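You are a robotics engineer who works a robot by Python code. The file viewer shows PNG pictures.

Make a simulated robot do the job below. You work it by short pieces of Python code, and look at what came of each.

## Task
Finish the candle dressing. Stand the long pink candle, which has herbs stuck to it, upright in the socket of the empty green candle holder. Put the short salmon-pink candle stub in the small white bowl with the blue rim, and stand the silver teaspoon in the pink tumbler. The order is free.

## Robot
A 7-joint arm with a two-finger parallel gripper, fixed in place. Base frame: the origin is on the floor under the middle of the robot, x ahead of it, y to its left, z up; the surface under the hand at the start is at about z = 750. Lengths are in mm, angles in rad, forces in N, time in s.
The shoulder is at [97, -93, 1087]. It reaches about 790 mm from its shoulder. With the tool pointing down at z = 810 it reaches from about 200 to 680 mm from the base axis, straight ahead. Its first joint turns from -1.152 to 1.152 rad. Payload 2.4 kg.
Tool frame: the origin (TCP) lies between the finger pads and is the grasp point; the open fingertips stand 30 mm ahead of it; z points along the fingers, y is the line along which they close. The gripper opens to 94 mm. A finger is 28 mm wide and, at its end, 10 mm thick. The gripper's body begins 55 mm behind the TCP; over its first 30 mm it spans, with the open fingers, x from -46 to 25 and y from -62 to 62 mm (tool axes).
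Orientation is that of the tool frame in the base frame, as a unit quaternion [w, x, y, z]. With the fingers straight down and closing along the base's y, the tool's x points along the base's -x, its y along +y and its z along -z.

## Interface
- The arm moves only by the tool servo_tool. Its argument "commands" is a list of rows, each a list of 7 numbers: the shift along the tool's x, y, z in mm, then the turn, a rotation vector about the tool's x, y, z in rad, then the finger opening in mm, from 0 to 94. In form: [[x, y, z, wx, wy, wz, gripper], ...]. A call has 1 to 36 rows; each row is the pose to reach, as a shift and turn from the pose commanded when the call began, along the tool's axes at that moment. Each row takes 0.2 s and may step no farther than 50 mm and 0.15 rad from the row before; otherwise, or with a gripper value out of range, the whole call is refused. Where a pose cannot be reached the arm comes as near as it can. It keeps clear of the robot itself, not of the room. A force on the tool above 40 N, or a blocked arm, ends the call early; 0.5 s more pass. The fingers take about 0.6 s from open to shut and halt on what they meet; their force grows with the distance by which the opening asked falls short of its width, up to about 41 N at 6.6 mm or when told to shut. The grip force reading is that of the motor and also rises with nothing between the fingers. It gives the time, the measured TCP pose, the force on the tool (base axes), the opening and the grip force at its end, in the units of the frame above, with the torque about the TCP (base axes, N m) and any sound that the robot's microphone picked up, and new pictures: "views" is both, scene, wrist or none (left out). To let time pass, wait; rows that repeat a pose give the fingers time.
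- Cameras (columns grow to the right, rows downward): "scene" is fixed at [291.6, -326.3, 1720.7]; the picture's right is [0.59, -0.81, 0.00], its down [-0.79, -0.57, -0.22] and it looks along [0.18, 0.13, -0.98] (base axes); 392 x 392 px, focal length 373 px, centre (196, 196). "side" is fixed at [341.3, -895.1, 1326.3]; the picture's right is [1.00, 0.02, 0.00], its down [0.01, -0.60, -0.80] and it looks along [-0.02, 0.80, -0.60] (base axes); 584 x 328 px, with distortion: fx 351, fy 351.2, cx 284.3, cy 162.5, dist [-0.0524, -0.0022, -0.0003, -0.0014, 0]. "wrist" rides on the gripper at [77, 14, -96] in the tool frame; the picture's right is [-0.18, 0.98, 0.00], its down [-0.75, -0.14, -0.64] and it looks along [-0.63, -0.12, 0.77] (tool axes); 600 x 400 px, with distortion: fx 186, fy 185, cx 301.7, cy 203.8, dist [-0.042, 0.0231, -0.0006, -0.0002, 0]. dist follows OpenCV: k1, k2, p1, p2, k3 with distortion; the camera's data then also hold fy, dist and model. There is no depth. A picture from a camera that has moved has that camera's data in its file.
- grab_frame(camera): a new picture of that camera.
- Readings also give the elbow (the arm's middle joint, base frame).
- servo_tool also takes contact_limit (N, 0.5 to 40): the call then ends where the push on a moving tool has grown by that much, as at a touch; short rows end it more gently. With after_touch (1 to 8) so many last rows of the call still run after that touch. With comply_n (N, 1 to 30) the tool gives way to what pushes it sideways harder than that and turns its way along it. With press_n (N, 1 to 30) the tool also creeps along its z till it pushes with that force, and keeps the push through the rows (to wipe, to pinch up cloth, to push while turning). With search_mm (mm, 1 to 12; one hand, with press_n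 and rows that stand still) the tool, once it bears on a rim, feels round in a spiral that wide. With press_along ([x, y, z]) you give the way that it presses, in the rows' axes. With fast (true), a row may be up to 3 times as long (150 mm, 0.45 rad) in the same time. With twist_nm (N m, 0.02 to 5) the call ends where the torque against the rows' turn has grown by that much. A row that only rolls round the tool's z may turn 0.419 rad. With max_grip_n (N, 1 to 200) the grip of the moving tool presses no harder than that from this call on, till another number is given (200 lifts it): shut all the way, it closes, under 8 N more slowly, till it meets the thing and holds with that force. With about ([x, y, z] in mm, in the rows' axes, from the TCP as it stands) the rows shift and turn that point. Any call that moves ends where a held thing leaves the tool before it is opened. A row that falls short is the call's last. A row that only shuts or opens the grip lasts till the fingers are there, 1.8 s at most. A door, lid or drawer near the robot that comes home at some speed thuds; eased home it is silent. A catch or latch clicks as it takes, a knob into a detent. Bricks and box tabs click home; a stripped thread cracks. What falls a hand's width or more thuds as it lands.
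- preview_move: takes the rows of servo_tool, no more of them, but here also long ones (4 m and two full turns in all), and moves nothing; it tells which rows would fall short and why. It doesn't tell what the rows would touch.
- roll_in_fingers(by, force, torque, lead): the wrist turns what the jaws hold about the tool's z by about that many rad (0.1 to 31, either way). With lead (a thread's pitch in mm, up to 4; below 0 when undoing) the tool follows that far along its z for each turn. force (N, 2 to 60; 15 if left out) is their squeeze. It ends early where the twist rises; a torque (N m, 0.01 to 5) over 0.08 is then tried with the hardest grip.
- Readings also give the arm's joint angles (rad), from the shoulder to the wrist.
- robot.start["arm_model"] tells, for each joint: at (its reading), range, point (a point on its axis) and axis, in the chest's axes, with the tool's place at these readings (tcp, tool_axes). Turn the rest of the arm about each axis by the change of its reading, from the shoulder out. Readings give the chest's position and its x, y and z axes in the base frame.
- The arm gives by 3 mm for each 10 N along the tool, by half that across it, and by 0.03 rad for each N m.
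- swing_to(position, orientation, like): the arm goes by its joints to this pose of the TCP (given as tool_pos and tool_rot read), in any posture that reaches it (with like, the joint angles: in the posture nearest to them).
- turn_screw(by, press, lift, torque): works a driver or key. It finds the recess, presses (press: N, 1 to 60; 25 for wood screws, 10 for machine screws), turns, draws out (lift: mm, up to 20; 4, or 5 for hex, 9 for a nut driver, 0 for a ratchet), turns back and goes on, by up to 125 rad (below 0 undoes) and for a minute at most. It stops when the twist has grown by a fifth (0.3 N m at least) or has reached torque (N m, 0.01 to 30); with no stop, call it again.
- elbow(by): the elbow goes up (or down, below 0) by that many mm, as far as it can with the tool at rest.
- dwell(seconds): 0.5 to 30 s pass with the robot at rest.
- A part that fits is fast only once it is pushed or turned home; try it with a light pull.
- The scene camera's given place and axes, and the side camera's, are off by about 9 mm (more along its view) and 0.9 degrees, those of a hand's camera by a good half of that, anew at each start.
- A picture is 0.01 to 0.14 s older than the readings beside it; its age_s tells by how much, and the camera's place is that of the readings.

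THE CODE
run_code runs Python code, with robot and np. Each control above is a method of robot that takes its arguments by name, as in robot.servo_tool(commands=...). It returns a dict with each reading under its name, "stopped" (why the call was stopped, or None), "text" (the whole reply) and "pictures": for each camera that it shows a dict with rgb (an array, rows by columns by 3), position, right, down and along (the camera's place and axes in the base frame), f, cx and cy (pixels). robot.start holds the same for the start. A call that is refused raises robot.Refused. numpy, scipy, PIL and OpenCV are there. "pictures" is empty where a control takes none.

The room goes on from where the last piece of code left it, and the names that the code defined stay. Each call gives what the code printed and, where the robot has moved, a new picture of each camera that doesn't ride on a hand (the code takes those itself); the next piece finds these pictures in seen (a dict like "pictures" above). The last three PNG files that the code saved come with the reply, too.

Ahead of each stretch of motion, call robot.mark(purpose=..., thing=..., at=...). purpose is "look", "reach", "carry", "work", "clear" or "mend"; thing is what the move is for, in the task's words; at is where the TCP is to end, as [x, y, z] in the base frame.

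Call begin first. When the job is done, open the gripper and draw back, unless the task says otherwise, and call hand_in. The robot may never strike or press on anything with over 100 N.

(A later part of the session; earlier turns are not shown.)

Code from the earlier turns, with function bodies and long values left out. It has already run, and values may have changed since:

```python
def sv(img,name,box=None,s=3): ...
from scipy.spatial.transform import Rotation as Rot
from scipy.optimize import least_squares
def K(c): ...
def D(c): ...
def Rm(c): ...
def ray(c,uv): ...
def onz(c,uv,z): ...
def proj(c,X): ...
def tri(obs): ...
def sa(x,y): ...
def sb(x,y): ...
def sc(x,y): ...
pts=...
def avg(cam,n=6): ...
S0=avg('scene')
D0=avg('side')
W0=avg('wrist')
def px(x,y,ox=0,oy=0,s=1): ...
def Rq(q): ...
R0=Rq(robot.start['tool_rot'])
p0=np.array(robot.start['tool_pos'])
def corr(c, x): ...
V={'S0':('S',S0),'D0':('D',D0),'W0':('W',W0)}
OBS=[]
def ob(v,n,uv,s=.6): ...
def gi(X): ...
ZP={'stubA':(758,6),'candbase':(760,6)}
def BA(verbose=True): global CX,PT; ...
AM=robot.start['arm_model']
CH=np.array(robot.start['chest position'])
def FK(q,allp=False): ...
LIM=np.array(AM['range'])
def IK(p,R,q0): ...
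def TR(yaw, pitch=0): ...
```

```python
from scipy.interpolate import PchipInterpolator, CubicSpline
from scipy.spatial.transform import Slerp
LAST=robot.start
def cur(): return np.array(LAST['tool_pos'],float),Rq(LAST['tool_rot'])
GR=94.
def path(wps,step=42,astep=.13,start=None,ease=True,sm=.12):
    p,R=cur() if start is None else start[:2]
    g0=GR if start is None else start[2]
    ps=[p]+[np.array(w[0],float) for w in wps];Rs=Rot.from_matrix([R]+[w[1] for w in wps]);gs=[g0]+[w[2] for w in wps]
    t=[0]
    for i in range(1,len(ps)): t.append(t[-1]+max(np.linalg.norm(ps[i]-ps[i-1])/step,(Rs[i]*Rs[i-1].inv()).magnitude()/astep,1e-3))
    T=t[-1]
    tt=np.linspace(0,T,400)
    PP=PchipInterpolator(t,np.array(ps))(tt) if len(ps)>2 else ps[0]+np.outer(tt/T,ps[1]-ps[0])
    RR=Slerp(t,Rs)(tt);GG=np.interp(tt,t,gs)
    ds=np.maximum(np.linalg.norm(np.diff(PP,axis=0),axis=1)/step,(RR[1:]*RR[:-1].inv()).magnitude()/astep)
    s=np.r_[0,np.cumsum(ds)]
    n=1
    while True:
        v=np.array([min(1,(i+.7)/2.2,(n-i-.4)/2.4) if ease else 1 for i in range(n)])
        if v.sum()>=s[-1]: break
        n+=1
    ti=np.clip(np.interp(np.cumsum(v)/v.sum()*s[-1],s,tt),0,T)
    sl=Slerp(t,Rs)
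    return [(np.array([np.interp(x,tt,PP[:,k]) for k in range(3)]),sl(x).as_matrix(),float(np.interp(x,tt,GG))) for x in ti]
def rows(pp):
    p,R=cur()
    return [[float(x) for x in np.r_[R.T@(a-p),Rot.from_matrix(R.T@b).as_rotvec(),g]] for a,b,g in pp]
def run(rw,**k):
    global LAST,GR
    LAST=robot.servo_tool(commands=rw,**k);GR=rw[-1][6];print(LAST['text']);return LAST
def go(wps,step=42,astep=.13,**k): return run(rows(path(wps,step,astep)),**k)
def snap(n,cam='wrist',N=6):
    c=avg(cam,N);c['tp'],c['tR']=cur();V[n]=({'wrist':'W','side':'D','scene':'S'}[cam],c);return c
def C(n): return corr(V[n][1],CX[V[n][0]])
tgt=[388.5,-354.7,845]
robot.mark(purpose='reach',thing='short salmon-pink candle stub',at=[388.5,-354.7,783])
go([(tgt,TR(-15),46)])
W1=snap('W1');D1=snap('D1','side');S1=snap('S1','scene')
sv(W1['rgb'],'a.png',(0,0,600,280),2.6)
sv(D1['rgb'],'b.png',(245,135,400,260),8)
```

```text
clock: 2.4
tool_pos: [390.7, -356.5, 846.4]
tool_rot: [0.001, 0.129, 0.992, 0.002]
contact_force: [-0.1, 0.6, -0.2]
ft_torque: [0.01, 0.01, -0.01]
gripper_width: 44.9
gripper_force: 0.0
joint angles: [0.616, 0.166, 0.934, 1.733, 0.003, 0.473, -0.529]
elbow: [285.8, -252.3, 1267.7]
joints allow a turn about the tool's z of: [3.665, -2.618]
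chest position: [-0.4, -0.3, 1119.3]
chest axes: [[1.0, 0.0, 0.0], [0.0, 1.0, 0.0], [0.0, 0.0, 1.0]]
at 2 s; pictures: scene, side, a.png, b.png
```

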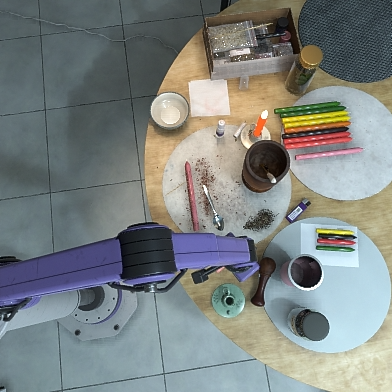

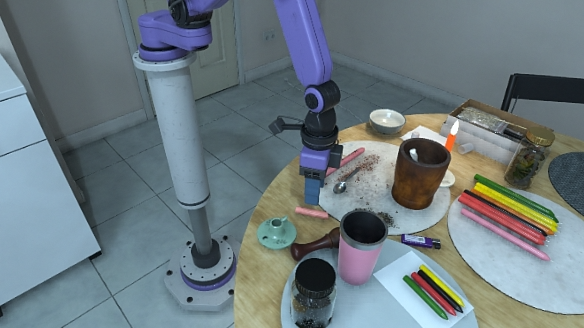

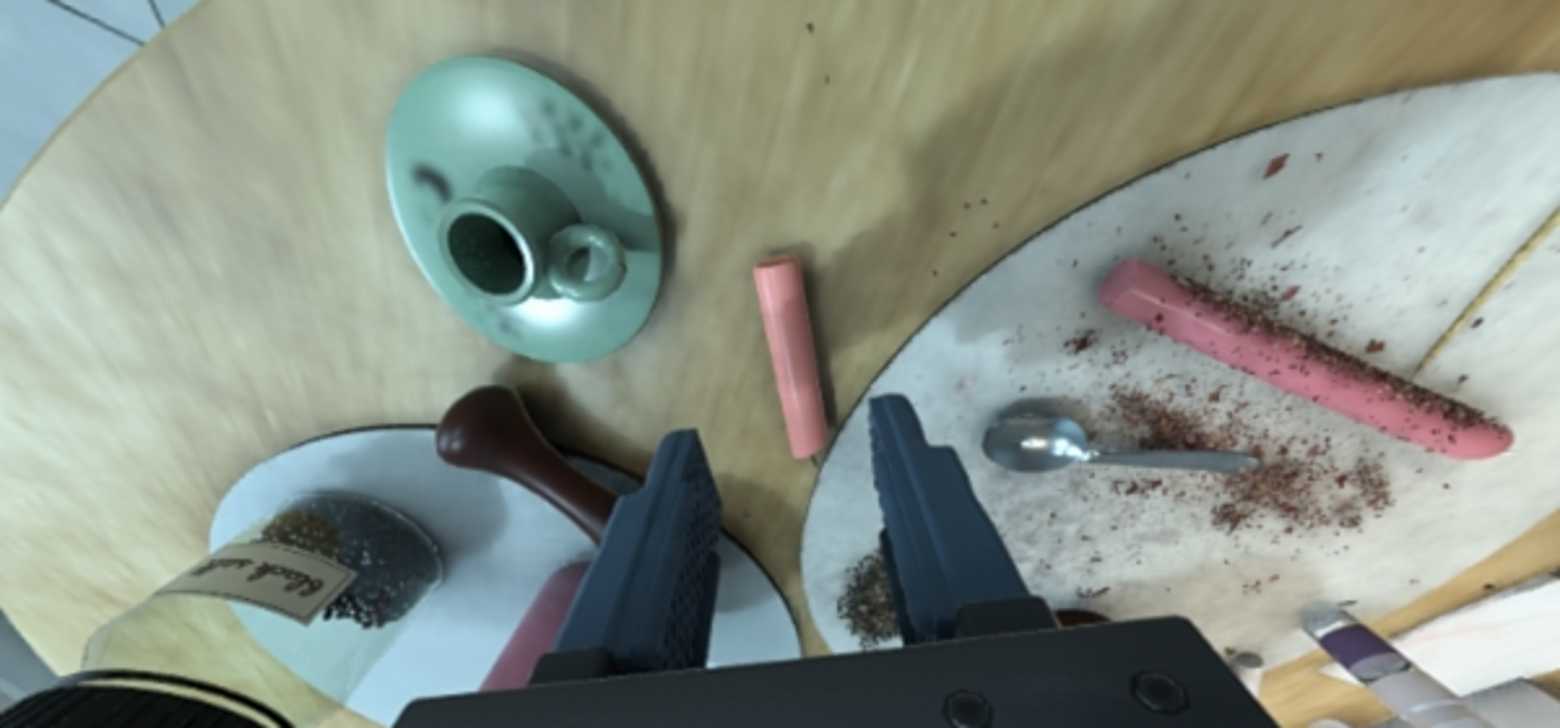

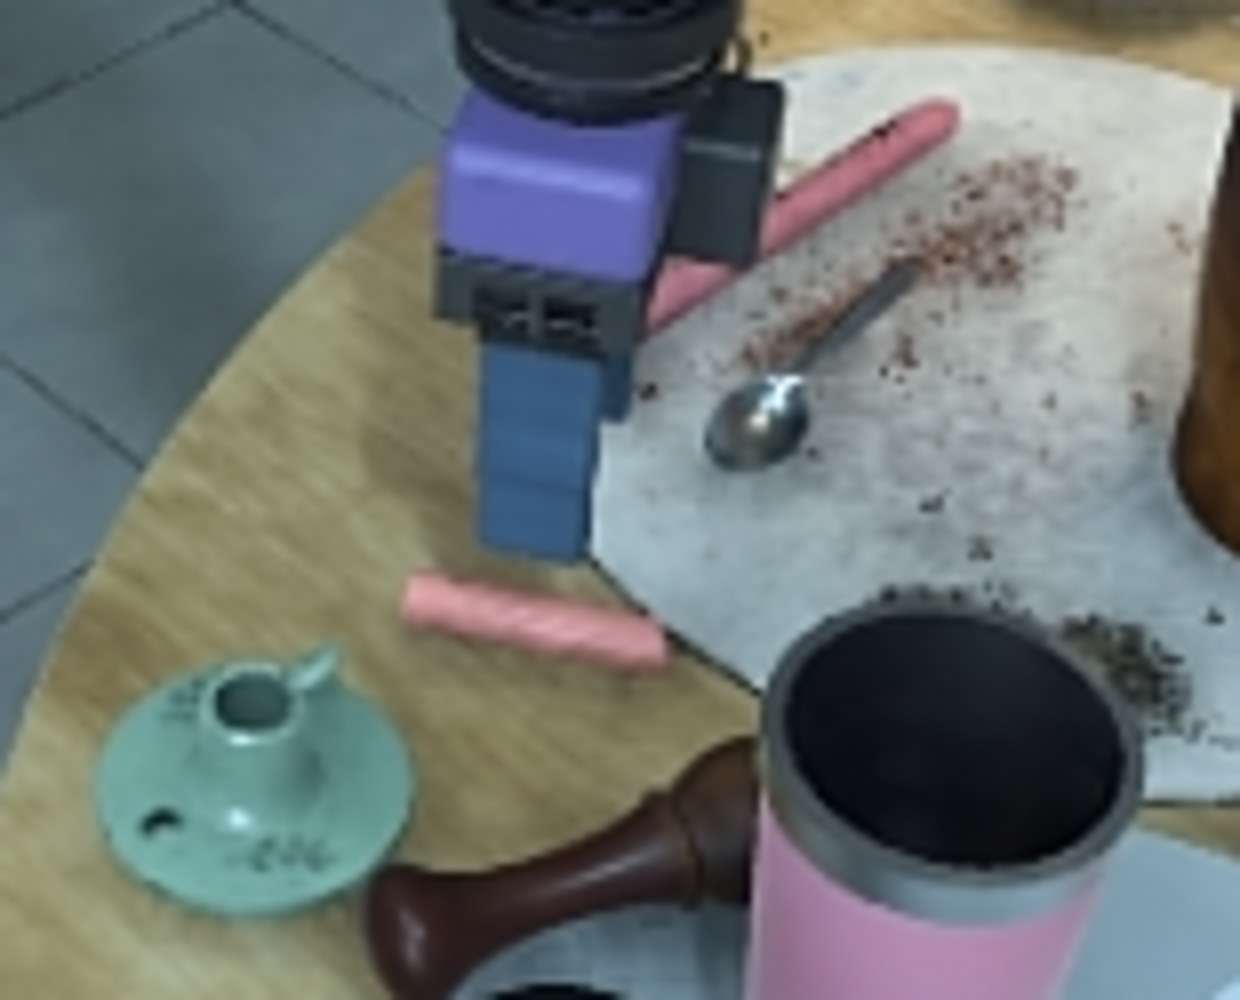

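```python
def w1(x,y): return px(x,y,0,0,2.6)
def d8(x,y): return px(x,y,245,135,8)
def s7(x,y): return px(x,y,170,150,7)
def w7(x,y): return px(x,y,220,100,7)
ob('W1','socket',w1(486,252),.5);ob('W1','stubA',w1(777,262),1);ob('W1','stubB',w1(809,450),1.5)
ob('W1','candbase',w1(1117,280),1.5);ob('W1','candtip',w1(1512,441),2);ob('W1','spoonend',w1(1260,462),1)
ob('W1','spoonbowl',w1(1036,443),1.5)
ob('W1','clump',w1(1080,342));ob('D0','clump',d8(647,390),.4);ob('S0','clump',s7(240,538),.4);ob('W0','clump',w7(881,542),.4)
ob('W1','fl1',w1(1276,165));ob('D0','fl1',d8(540,274),.4);ob('S0','fl1',s7(71,517),.4)
ob('W1','fl2',w1(1375,346));ob('S0','fl2',s7(108,287),.5)
ob('W1','moon',w1(433,178),1.5);ob('D0','moon',d8(158,820),.6);ob('S0','moon',s7(406,1135),.6);ob('W0','moon',w7(234,232),.6)
ob('W1','spoontip',w1(983,443),1);ob('D0','spoontip',d8(724,462),1);ob('S0','spoontip',s7(361,563),.6);ob('W0','spoontip',w7(759,629),.7)
p1,R1=cur()
for t,p in [((14,-32.5,30),(479,548)),((-14,-32.5,30),(581,563))]: ob('D1',('k',)+tuple(p1+R1@t),d8(*p),1.)
for t,p in [((14,22.5,30),(870,398)),((14,32.5,30),(905,393)),((14,-22.5,30),(696,429)),((14,-32.5,30),(665,433))]: ob('W1',('k',)+tuple(p1+R1@t),w1(*p),3.)
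BA()
print(R1.T@(W1['position']-p1), Rm(W1)@R1)
sv(W1['rgb'],'a.png',(360,80,600,210),6)
sv(W1['rgb'],'b.png',(140,10,340,190),6)
```

```text
34.09462351925028 {'S': array([-3.542, -2.52 , -2.675, -0.016, -0.002,  0.014]), 'D': array([-2.779,  6.857,  4.846,  0.017, -0.003,  0.01 ]), 'W': array([-1.122, -1.536, 10.658,  0.003, -0.003,  0.002])} sdW [0.735 0.749 1.053 0.001 0.002 0.002] [ 228.224 -128.421    0.79   433.483    0.24   165.024   48.324]
bowl [622.8  10.7 788.2] [2.1 2.8 3. ]
candbase [ 405.6 -242.9  761.8] [1.6 1.7 2.9]
candtip [ 539.6 -106.   761.8] [2.5 3.2 3.2]
clump [ 425.7 -252.7  755. ] [1.  1.1 1.7]
fl1 [ 395.1 -197.1  754.6] [0.9 1.5 1.9]
fl2 [ 474.4 -154.5  754.6] [1.6 1.8 2.1]
flame [ 709.8 -216.4  921.8] [3.1 3.1 3.5]
jar [ 378.5 -587.   866.6] [1.6 1.7 2.4]
lighter [ 608.  -425.3  755.4] [2.4 2.1 3.3]
moon [ 290.1 -425.9  756.8] [0.8 1.  1.7]
mortar [ 624.1 -288.8  882.5] [1.8 1.8 2.1]
socket [ 313.2 -410.8  784.9] [0.7 0.8 1.4]
spoonbowl [ 455.6 -276.1  764.4] [2.  1.6 2.9]
spoonend [ 516.4 -183.2  754.1] [2.4 2.2 2.8]
spoontip [ 444.5 -295.7  767.1] [1.6 1.1 2.5]
stubA [ 354.5 -343.1  755.5] [1.  1.  2.7]
stubB [ 424.2 -361.8  758.4] [1.6 1.3 2.7]
tumb [ 462.9 -501.6  879.6] [1.2 1.4 1.9]
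[('W0', ('g', np.int64(-2), np.int64(2)), array([0.4, 2.9])), ('W0', ('k', np.float64(241.9), np.float64(-274.94009405990596), np.float64(1000.4940599059402)), array([-0. , -1.8])), ('W0', ('k', np.float64(241.9), np.float64(-264.94011405988596), np.float64(1000.5140598859402)), array([ 3., -2.])), ('W0', ('k', np.float64(241.9), np.float64(-368.9399060600939), np.float64(1000.30606009394)), array([ 0.7, -2.5])), ('W0', ('k', np.float64(241.9), np.float64(-378.93988606011396), np.float64(1000.2860601139399)), array([-0.4, -1.7])), ('W0', 'jar', array([1.4, 2.3])), ('W1', 'candtip', array([-1.3,  1.1])), ('W1', ('k', np.float64(382.99497656663766), np.float64(-331.0566547751097), np.float64(816.4747799062666)), array([-3. ,  0.7])), ('W1', ('k', np.float64(385.5524807386755), np.float64(-321.3893185838055), np.float64(816.5170099229547)), array([-1.5,  0.2])), ('W1', ('k', np.float64(368.9287036204295), np.float64(-384.22700382728266), np.float64(816.2425148144816)), array([-1.8,  0.2]))]
[ 76.413  14.912 -96.95 ] [[-0.183  0.983  0.002]
 [-0.754 -0.139 -0.642]
 [-0.631 -0.119  0.767]]
at 2 s; pictures: a.png, b.png
```

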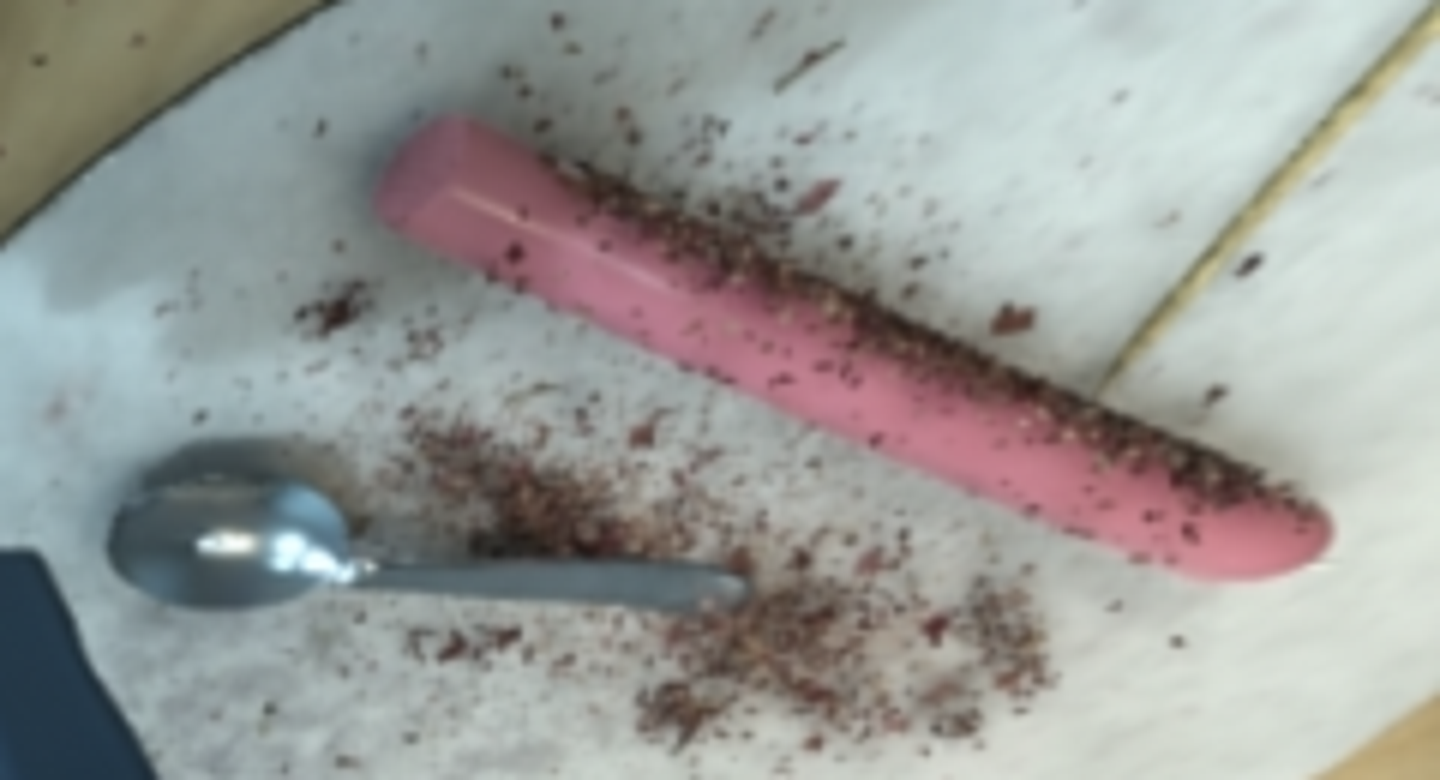

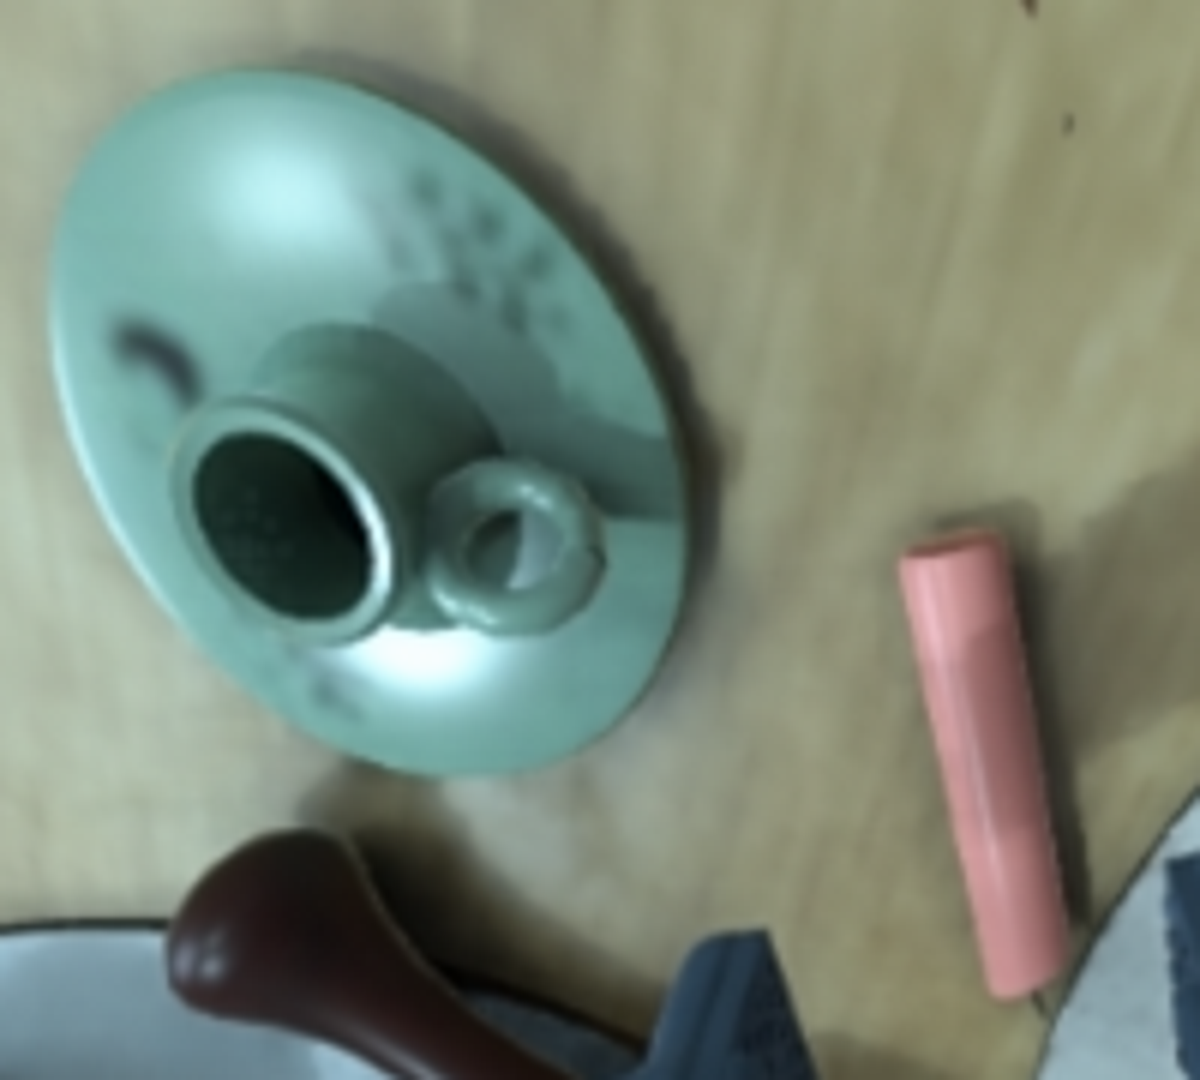

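```python
def b6(x,y): return px(x,y,140,10,6)
def a6(x,y): return px(x,y,360,80,6)
c=C('W1')
def circ(Pp):
    Pp=np.array(Pp)[:,:2];A=np.c_[2*Pp,np.ones(len(Pp))];s=np.linalg.lstsq(A,(Pp**2).sum(1),rcond=None)[0];return s[:2],np.sqrt(s[2]+s[0]**2+s[1]**2)
print('mat',[onz(c,w1(*p),753) for p in [(802,560),(820,470),(866,393),(940,310),(1050,228)]])
print('stub',[onz(c,b6(*p),758) for p in [(901,562),(1005,540),(991,992),(1069,960)]])
print('socket',circ([onz(c,b6(*p),785) for p in [(193,495),(250,430),(320,460),(371,560),(320,620),(240,585)]]))
print('socket outer',circ([onz(c,b6(*p),785) for p in [(168,480),(240,398),(340,440),(398,560),(320,648)]]))
print('cand',[onz(c,a6(*p),763) for p in [(470,118),(388,228),(860,290),(780,412),(1220,452),(1130,556)]])
cs=C('S0')
print('bowl',circ([onz(cs,sa(*p),788) for p in [(81,203),(237,203),(159,127),(159,277)]]),circ([onz(cs,sa(*p),756) for p in [(124,222),(200,222),(162,186),(162,257)]]))
print('tumb',circ([onz(cs,sa(*p),880) for p in [(630,848),(774,848),(702,776),(702,922)]]),circ([onz(cs,sa(*p),880) for p in [(641,848),(767,848),(702,785),(702,911)]]))
print(FK(LAST['joint angles'])[0],LAST['tool_pos'],FK(robot.start['joint angles'])[0])
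print('bottle',tri([(cs,sa(367,250)),(C('D0'),sb(742,172))]),onz(c,w1(1325,618),754))
```

```text
mat [array([ 484.985, -391.338,  753.   ]), array([ 437.896, -361.747,  753.   ]), array([ 412.125, -331.302,  753.   ]), array([ 393.399, -296.909,  753.   ]), array([ 383.34 , -258.204,  753.   ])]
stub [array([ 353.027, -350.067,  758.   ]), array([ 356.754, -335.498,  758.   ]), array([ 423.458, -368.178,  758.   ]), array([ 423.348, -352.786,  758.   ])]
socket (array([ 313.992, -411.103]), np.float64(9.917454673113896))
socket outer (array([ 314.217, -410.877]), np.float64(13.021413555556999))
cand [array([ 401.203, -236.839,  763.   ]), array([ 411.922, -247.686,  763.   ]), array([ 452.195, -183.569,  763.   ]), array([ 469.972, -190.588,  763.   ]), array([ 508.836, -128.037,  763.   ]), array([ 528.009, -132.447,  763.   ])]
bowl (array([623.456,  11.238]), np.float64(54.422760501912286)) (array([623.796,  11.493]), np.float64(26.878753636460782))
tumb (array([ 462.16 , -501.502]), np.float64(39.91015358546132)) (array([ 463.112, -502.187]), np.float64(34.69832148257632))
[ 390.582 -357.007  846.108] [390.7, -356.5, 846.4] [ 256.335 -322.958 1030.891]
bottle (array([ 659.88 , -132.332,  830.891]), [array([-0.4,  0.4]), array([ 0.6, -0.1])]) [ 660.383 -131.244  754.   ]
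at 2 s; pictures: none, as the robot has not moved
```

```python
g=[387.5,-351.4,783.5]
robot.mark(purpose='reach',thing='short salmon-pink candle stub',at=g)
rw=rows(path([(g,TR(-14.5),31)],step=26))
for r in rw: r[6]=31
rw.append(rw[-1][:6]+[0])
run(rw,max_grip_n=18)
W2=snap('W2');D2=snap('D2','side')
sv(W2['rgb'],'a.png',(0,0,600,280),2.6)
sv(D2['rgb'],'b.png',(245,135,400,260),8)
```

```text
clock: 4.8
tool_pos: [387.4, -351.4, 783.2]
tool_rot: [-0.002, 0.129, 0.992, -0.003]
contact_force: [-0.6, -0.1, 0.2]
ft_torque: [0.0, 0.0, 0.0]
gripper_width: 14.3
gripper_force: 13.9
joint angles: [0.609, 0.169, 1.115, 1.677, -0.021, 0.349, -0.499]
elbow: [302.6, -266.1, 1226.0]
joints allow a turn about the tool's z of: [3.665, -2.618]
chest position: [-0.4, -0.3, 1119.3]
chest axes: [[1.0, 0.0, 0.0], [0.0, 1.0, 0.0], [0.0, 0.0, 1.0]]
at 5 s; pictures: scene, side, a.png, b.png
```

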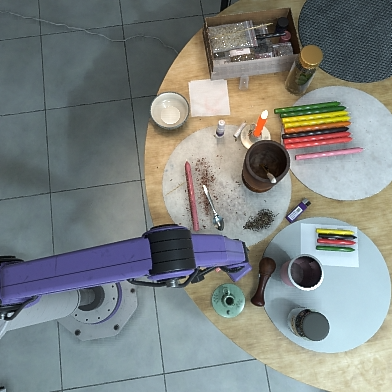

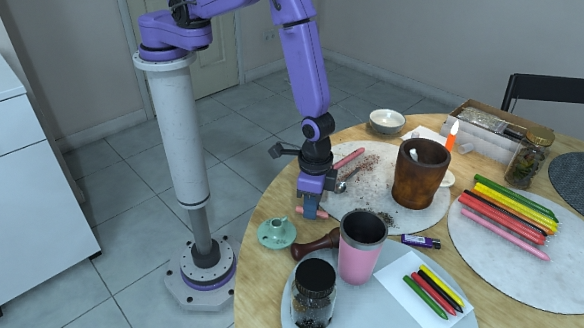

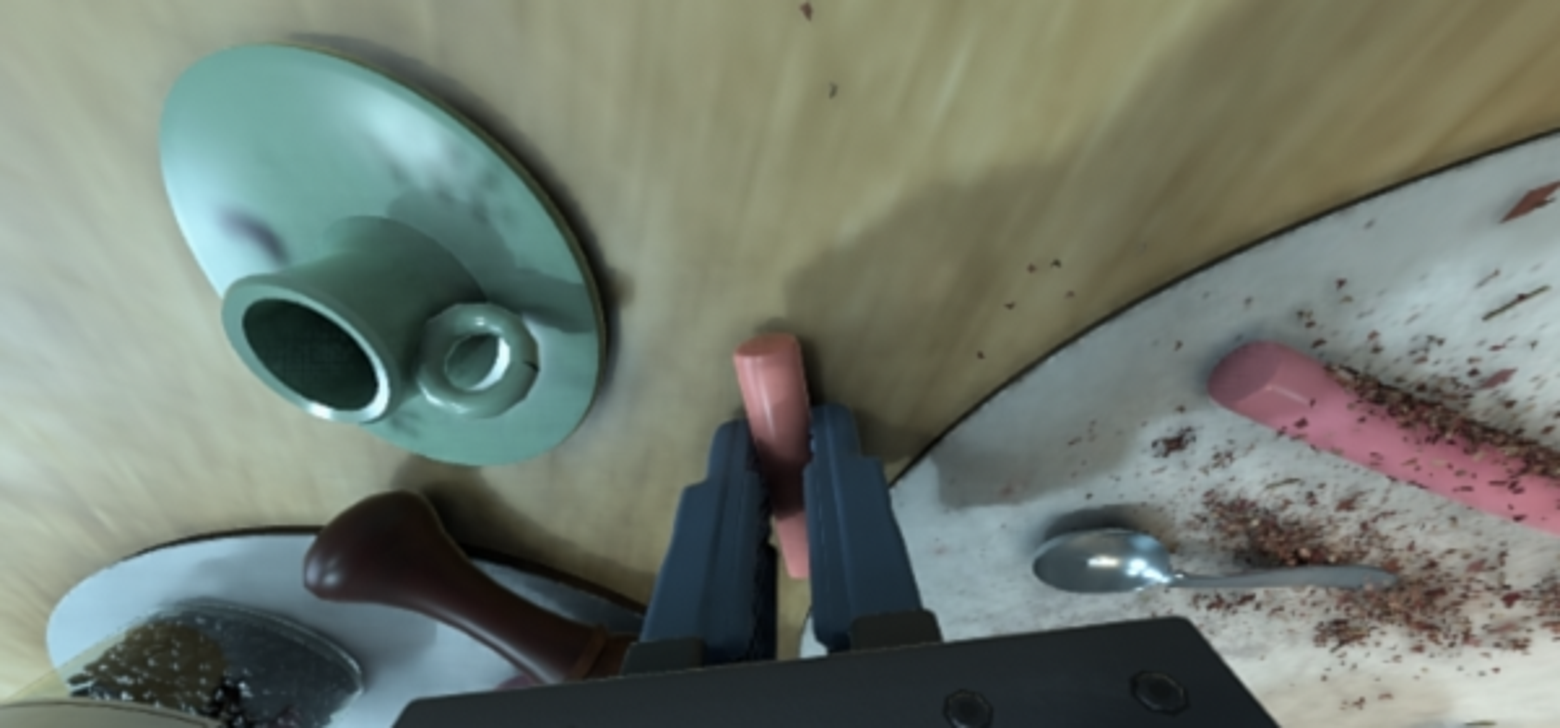

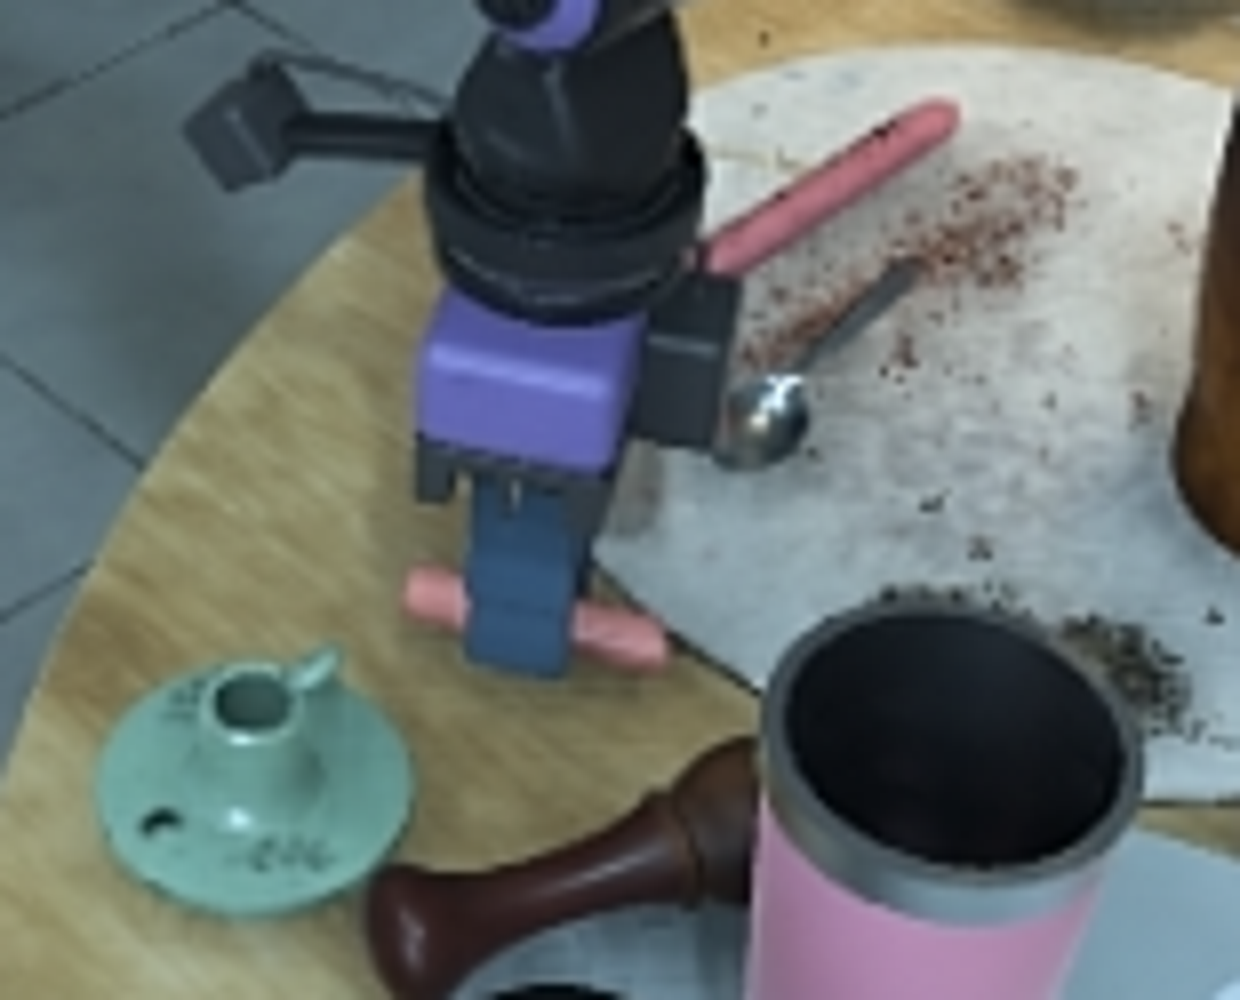

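```python
p,R=cur()
pp=path([(p+[4,8,45],TR(-14),0),([490,-170,872],TR(12),0),([600,-22,866],TR(33),0),([622,10,842],TR(35),0)],step=44)
rw=rows(pp)
print(len(rw),robot.preview_move(commands=rw)['text'])
robot.mark(purpose='carry',thing='short salmon-pink candle stub',at=[622,10,795])
run(rw)
W3=snap('W3');D3=snap('D3','side')
sv(W3['rgb'],'a.png',(0,0,600,280),2.6)
sv(D3['rgb'],'b.png',(330,60,450,160),8)
```

```text
14 every row is in reach
clock: 8.0
tool_pos: [619.9, 12.6, 843.3]
tool_rot: [0.002, -0.301, 0.954, 0.0]
contact_force: [-0.4, -0.2, 0.8]
ft_torque: [0.02, 0.01, -0.01]
gripper_width: 14.3
gripper_force: 16.3
joint angles: [0.093, -0.143, 1.157, 1.201, 0.0, 0.78, -0.56]
elbow: [409.4, 2.9, 1213.6]
joints allow a turn about the tool's z of: [3.665, -2.443]
chest position: [-0.4, -0.3, 1119.3]
chest axes: [[1.0, 0.0, 0.0], [0.0, 1.0, 0.0], [0.0, 0.0, 1.0]]
at 8 s; pictures: scene, side, a.png, b.png
```

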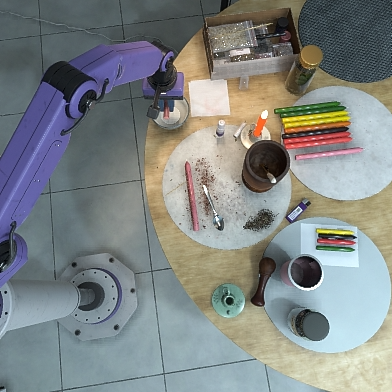

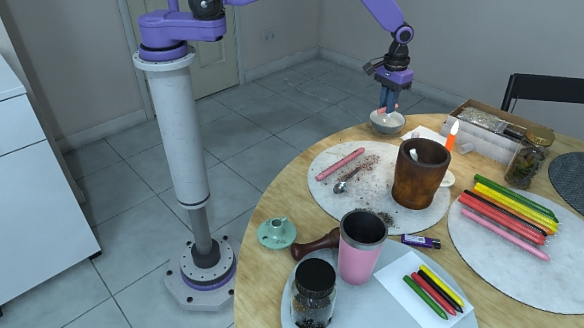

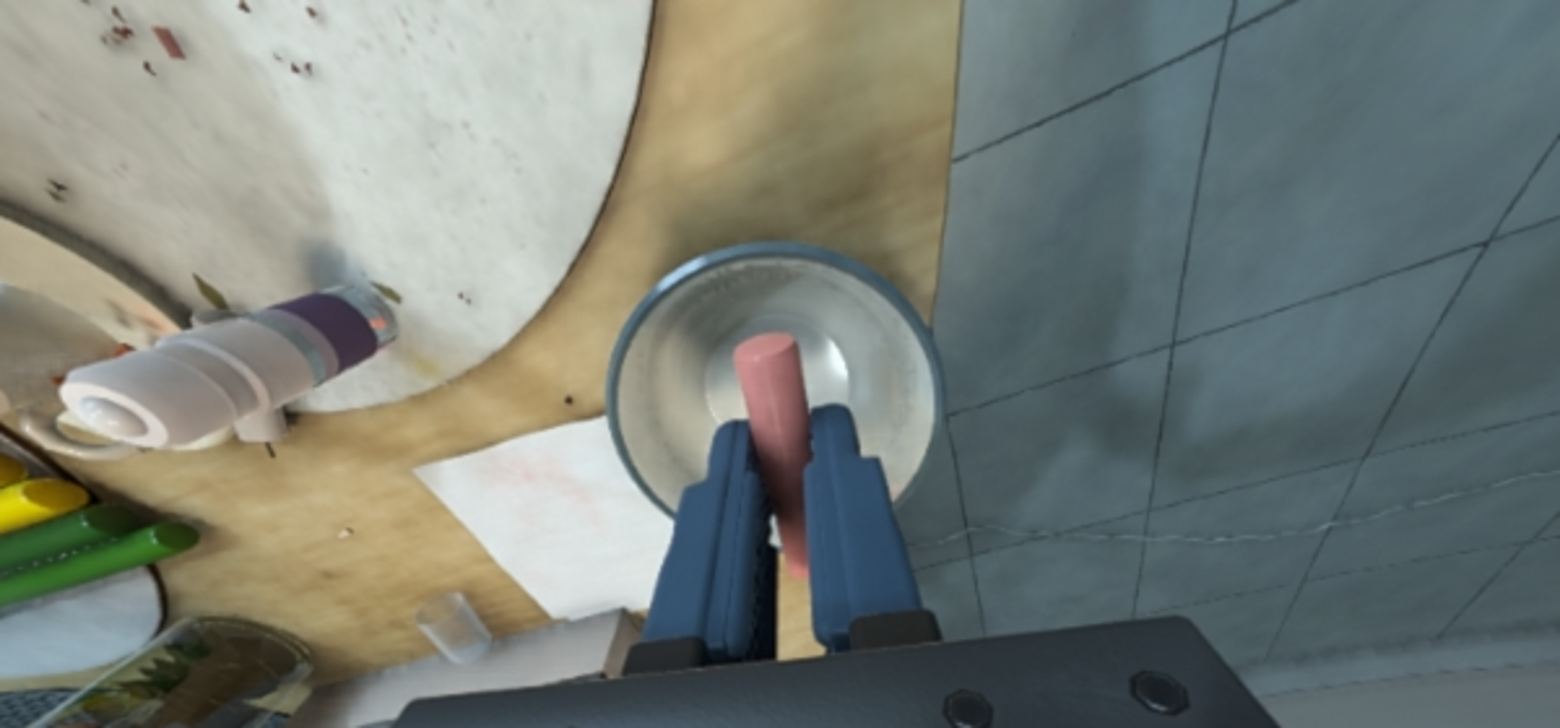

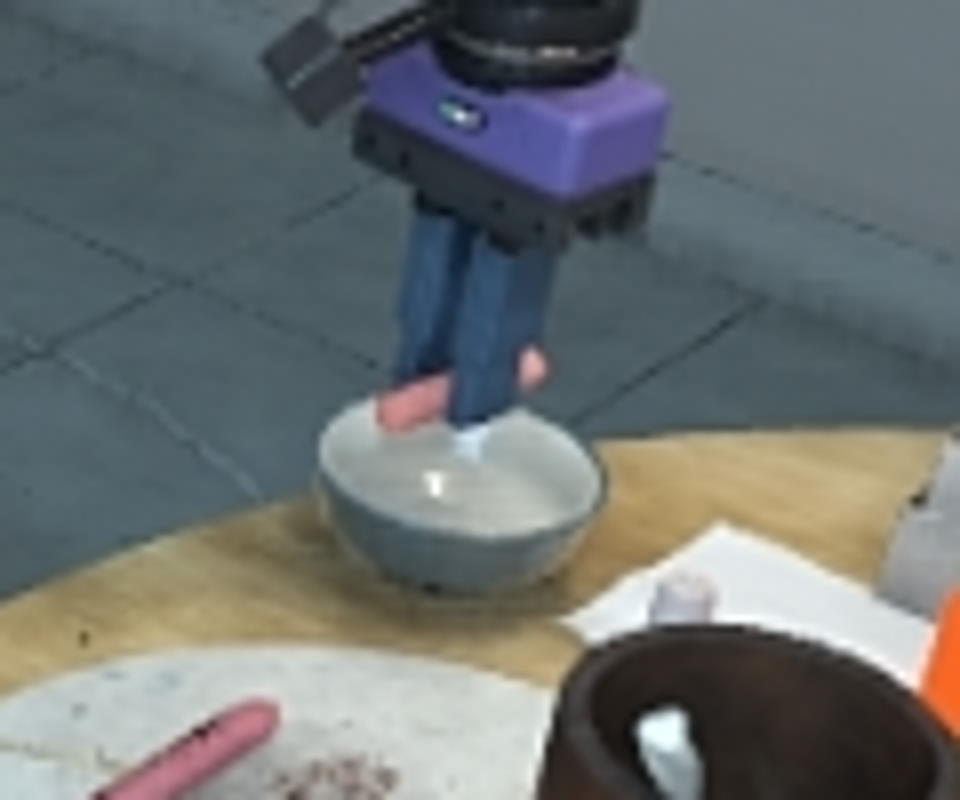

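```python
c=C('W3')
for z in (785,788,792):
    print(z,circ([onz(c,w1(*p),z) for p in [(607,400),(640,305),(700,258),(775,242),(860,266),(925,330),(945,395),(930,455),(640,490)]]))
print(circ([onz(c,w1(*p),757) for p in [(705,385),(730,333),(778,315),(830,338),(849,380)]]))
p,R=cur();print(R.T@(W3['position']-p),FK(LAST['joint angles'])[0])
print(W2['tR'].T@(W2['position']-W2['tp']))
```

```text
785 (array([626.739,  11.711]), np.float64(54.94149396504695))
788 (array([625.23 ,  11.103]), np.float64(53.79817715431063))
792 (array([623.219,  10.293]), np.float64(52.2737547399847))
(array([624.98 ,  11.349]), np.float64(26.88906150393152))
[ 76.047  15.09  -95.309] [618.912  11.619 842.382]
[ 76.809  13.691 -95.546]
at 8 s; pictures: none, as the robot has not moved
```

```python
robot.mark(purpose='carry',thing='short salmon-pink candle stub',at=[623.5,10.5,796])
pp=[(np.array([623.5,10.5,z]),TR(35),0) for z in [826,808]+list(np.arange(805,786,-2.5))]
run(rows(pp),contact_limit=2)
W4=snap('W4');D4=snap('D4','side')
sv(W4['rgb'],'a.png',(0,0,600,280),2.6)
sv(D4['rgb'],'b.png',(330,60,450,160),8)
```

```text
clock: 11.2
tool_pos: [623.1, 9.0, 796.5]
tool_rot: [-0.002, -0.301, 0.954, -0.001]
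contact_force: [0.3, 0.5, 0.4]
ft_torque: [-0.02, 0.05, -0.02]
gripper_width: 14.3
gripper_force: 16.0
joint angles: [0.084, -0.129, 1.3, 1.089, -0.007, 0.756, -0.56]
elbow: [421.8, 0.4, 1171.2]
joints allow a turn about the tool's z of: [3.665, -2.443]
chest position: [-0.4, -0.3, 1119.3]
chest axes: [[1.0, 0.0, 0.0], [0.0, 1.0, 0.0], [0.0, 0.0, 1.0]]
stopped in row 8: the force on the tool changed by as much as was asked; the commanded pose now lies on the row's line, as far along as the tool got
at 11 s; pictures: scene, side, a.png, b.png
```

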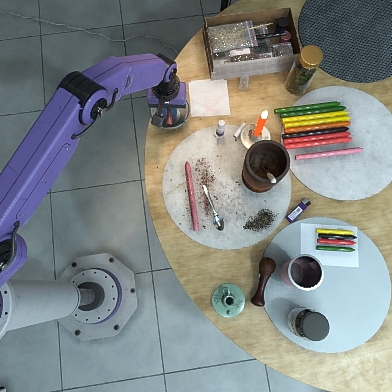

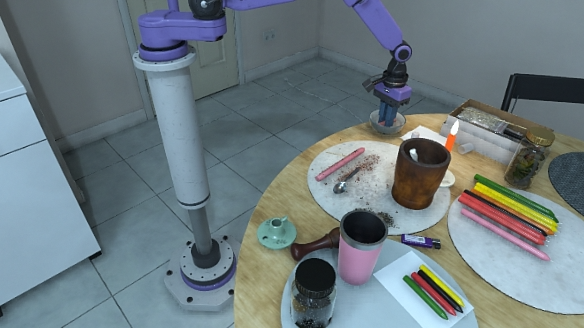

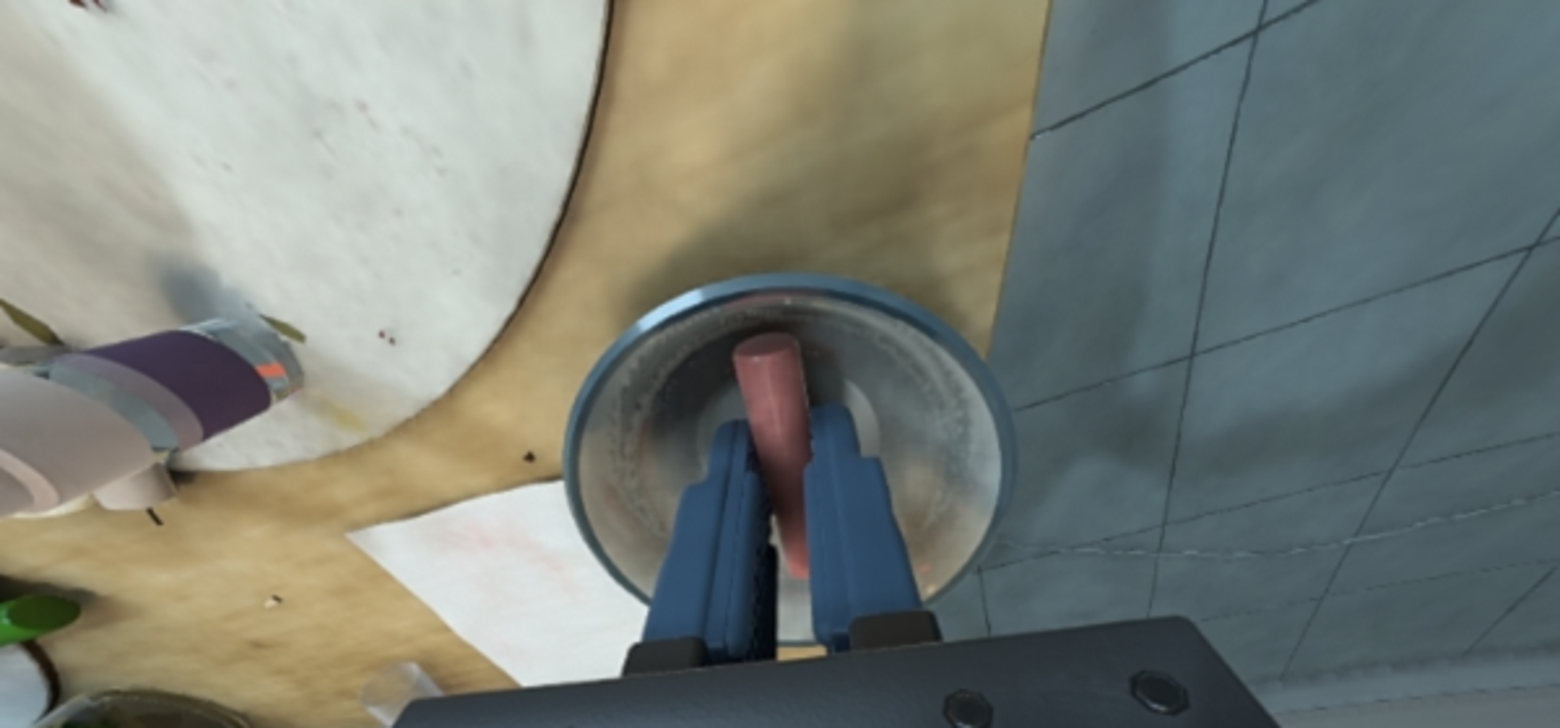

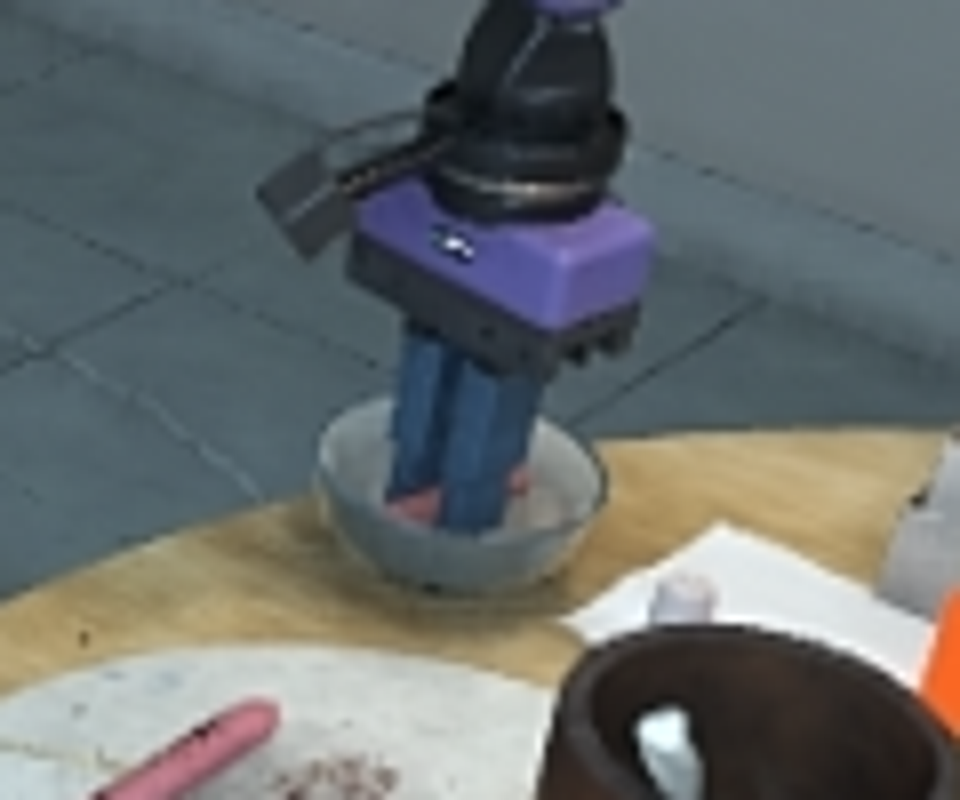

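```python
ob('W2','clump',w1(1174,441));ob('W2','fl1',w1(1534,200),1);ob('W2','spoontip',w1(1033,563),1);ob('W2','spoonend',w1(1397,579),1);ob('W2','socket',w1(313,355),1);ob('W2','candbase',w1(1247,374),1.5)
for n,a,b in [('t1',(810,27),(807,11)),('t2',(828,79),(833,90)),('t3',(984,202),(1056,263)),('t4',(953,234),(1010,305)),('t5',(935,273),(981,355))]:
    ob('W1',n,w1(*a),.5);ob('W2',n,w1(*b),.5)
for n,a,b,s in [('u1',(569,400),(529,457),(281,237)),('u2',(414,468),(347,534),(400,218)),('u3',(461,295),(382,334),None)]:
    ob('W3',n,w1(*a),.5);ob('W4',n,w1(*b),.5)
    if s: ob('S0',n,sa(*s),.6)
for vn,ps in [('W3',[(1227,36),(1174,344),(1487,241),(1147,511)]),('W4',[(1257,33),(1192,355),(1534,245)])]:
    for p in ps:
        u=w1(*p); ob(vn,('g',)+gi(onz(V[vn][1],u,0)),u)
BA()
sv(W2['rgb'],'a.png',(385,180,555,250),9)
sv(D0['rgb'],'b.png',(325,160,370,200),22)
```

```text
65.63665604413498 {'S': array([-4.745, -4.177, -2.886, -0.015, -0.003,  0.013]), 'D': array([-3.255,  6.148,  4.325,  0.018, -0.004,  0.009]), 'W': array([-0.7  , -0.999,  9.855,  0.003, -0.002,  0.003])} sdW [0.69  0.729 0.935 0.001 0.002 0.002] [ 228.282 -130.088    0.788  433.276    0.237  165.165   46.7  ]
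bowl [623.7  10.6 787.5] [1.9 2.4 2.9]
candbase [ 406.  -242.6  761.6] [1.5 1.5 2.3]
candtip [ 539.9 -106.   762.1] [2.4 3.  3.2]
clump [ 426.3 -252.3  753.5] [0.9 0.9 1.4]
fl1 [ 395.9 -195.8  752.8] [0.9 1.2 1.5]
fl2 [ 474.4 -154.6  755.3] [1.5 1.6 2. ]
flame [ 710.6 -216.6  921.3] [2.8 2.9 3.5]
jar [ 378.4 -587.3  867. ] [1.5 1.6 2.4]
lighter [ 608.3 -425.9  755.5] [2.3 2.  3.2]
moon [ 290.  -426.2  757.1] [0.8 1.  1.6]
mortar [ 624.7 -288.9  882.1] [1.6 1.7 2.1]
socket [ 313.1 -411.   785.6] [0.7 0.8 1.2]
spoonbowl [ 456.1 -276.1  764.4] [1.9 1.5 2.9]
spoonend [ 517.  -183.   754.2] [2.1 1.8 1.9]
spoontip [ 445.5 -296.   764.9] [1.5 1.  1.9]
stubA [ 354.6 -343.1  755.3] [1.  1.  2.6]
stubB [ 424.5 -362.1  758.4] [1.6 1.3 2.7]
t1 [ 308.4 -311.4  751.5] [ 1.6  1.3 14.5]
t2 [ 317.6 -304.1  671.7] [ 2.1  7.3 85.9]
t3 [ 370.2 -273.2  741.4] [1.3 1.4 3.8]
t4 [ 374.5 -285.3  743.6] [1.4 1.2 3.8]
t5 [ 383.6 -294.5  744.9] [1.6 1.  3.7]
tumb [ 463.  -501.7  879.4] [1.2 1.4 1.9]
u1 [666.8 -62.5 748.5] [2.1 1.  3. ]
u2 [ 728.4 -120.8  750.1] [2.  1.3 2. ]
u3 [ 638.9 -100.8  754. ] [2.3 2.2 3.8]
[('S0', 'candtip', array([-1.4, -0.3])), ('S0', 'jar', array([-0.2,  1.3])), ('D0', 'candtip', array([-0.6, -1.4])), ('W0', ('g', np.int64(-2), np.int64(2)), array([0.7, 2.6])), ('W0', ('k', np.float64(241.9), np.float64(-274.94009405990596), np.float64(1000.4940599059402)), array([-0.7, -2.2])), ('W0', ('k', np.float64(241.9), np.float64(-264.94011405988596), np.float64(1000.5140598859402)), array([ 2.2, -2.5])), ('W0', ('k', np.float64(241.9), np.float64(-368.9399060600939), np.float64(1000.30606009394)), array([ 0.9, -3. ])), ('W0', ('k', np.float64(241.9), np.float64(-378.93988606011396), np.float64(1000.2860601139399)), array([-0.1, -2.3])), ('W0', 'jar', array([1.6, 2. ])), ('W1', 'candtip',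 array([-1.6,  1.1])), ('W1', ('k', np.float64(382.99497656663766), np.float64(-331.0566547751097), np.float64(816.4747799062666)), array([-3.4,  0.2])), ('W1', ('k', np.float64(385.5524807386755), np.float64(-321.3893185838055), np.float64(816.5170099229547)), array([-2.1, -0.3])), ('W1', ('k', np.float64(368.9287036204295), np.float64(-384.22700382728266), np.float64(816.2425148144816)), array([-1.7, -0.3])), ('W1', 't1', array([-1.3,  0.2]))]
at 11 s; pictures: a.png, b.png
```

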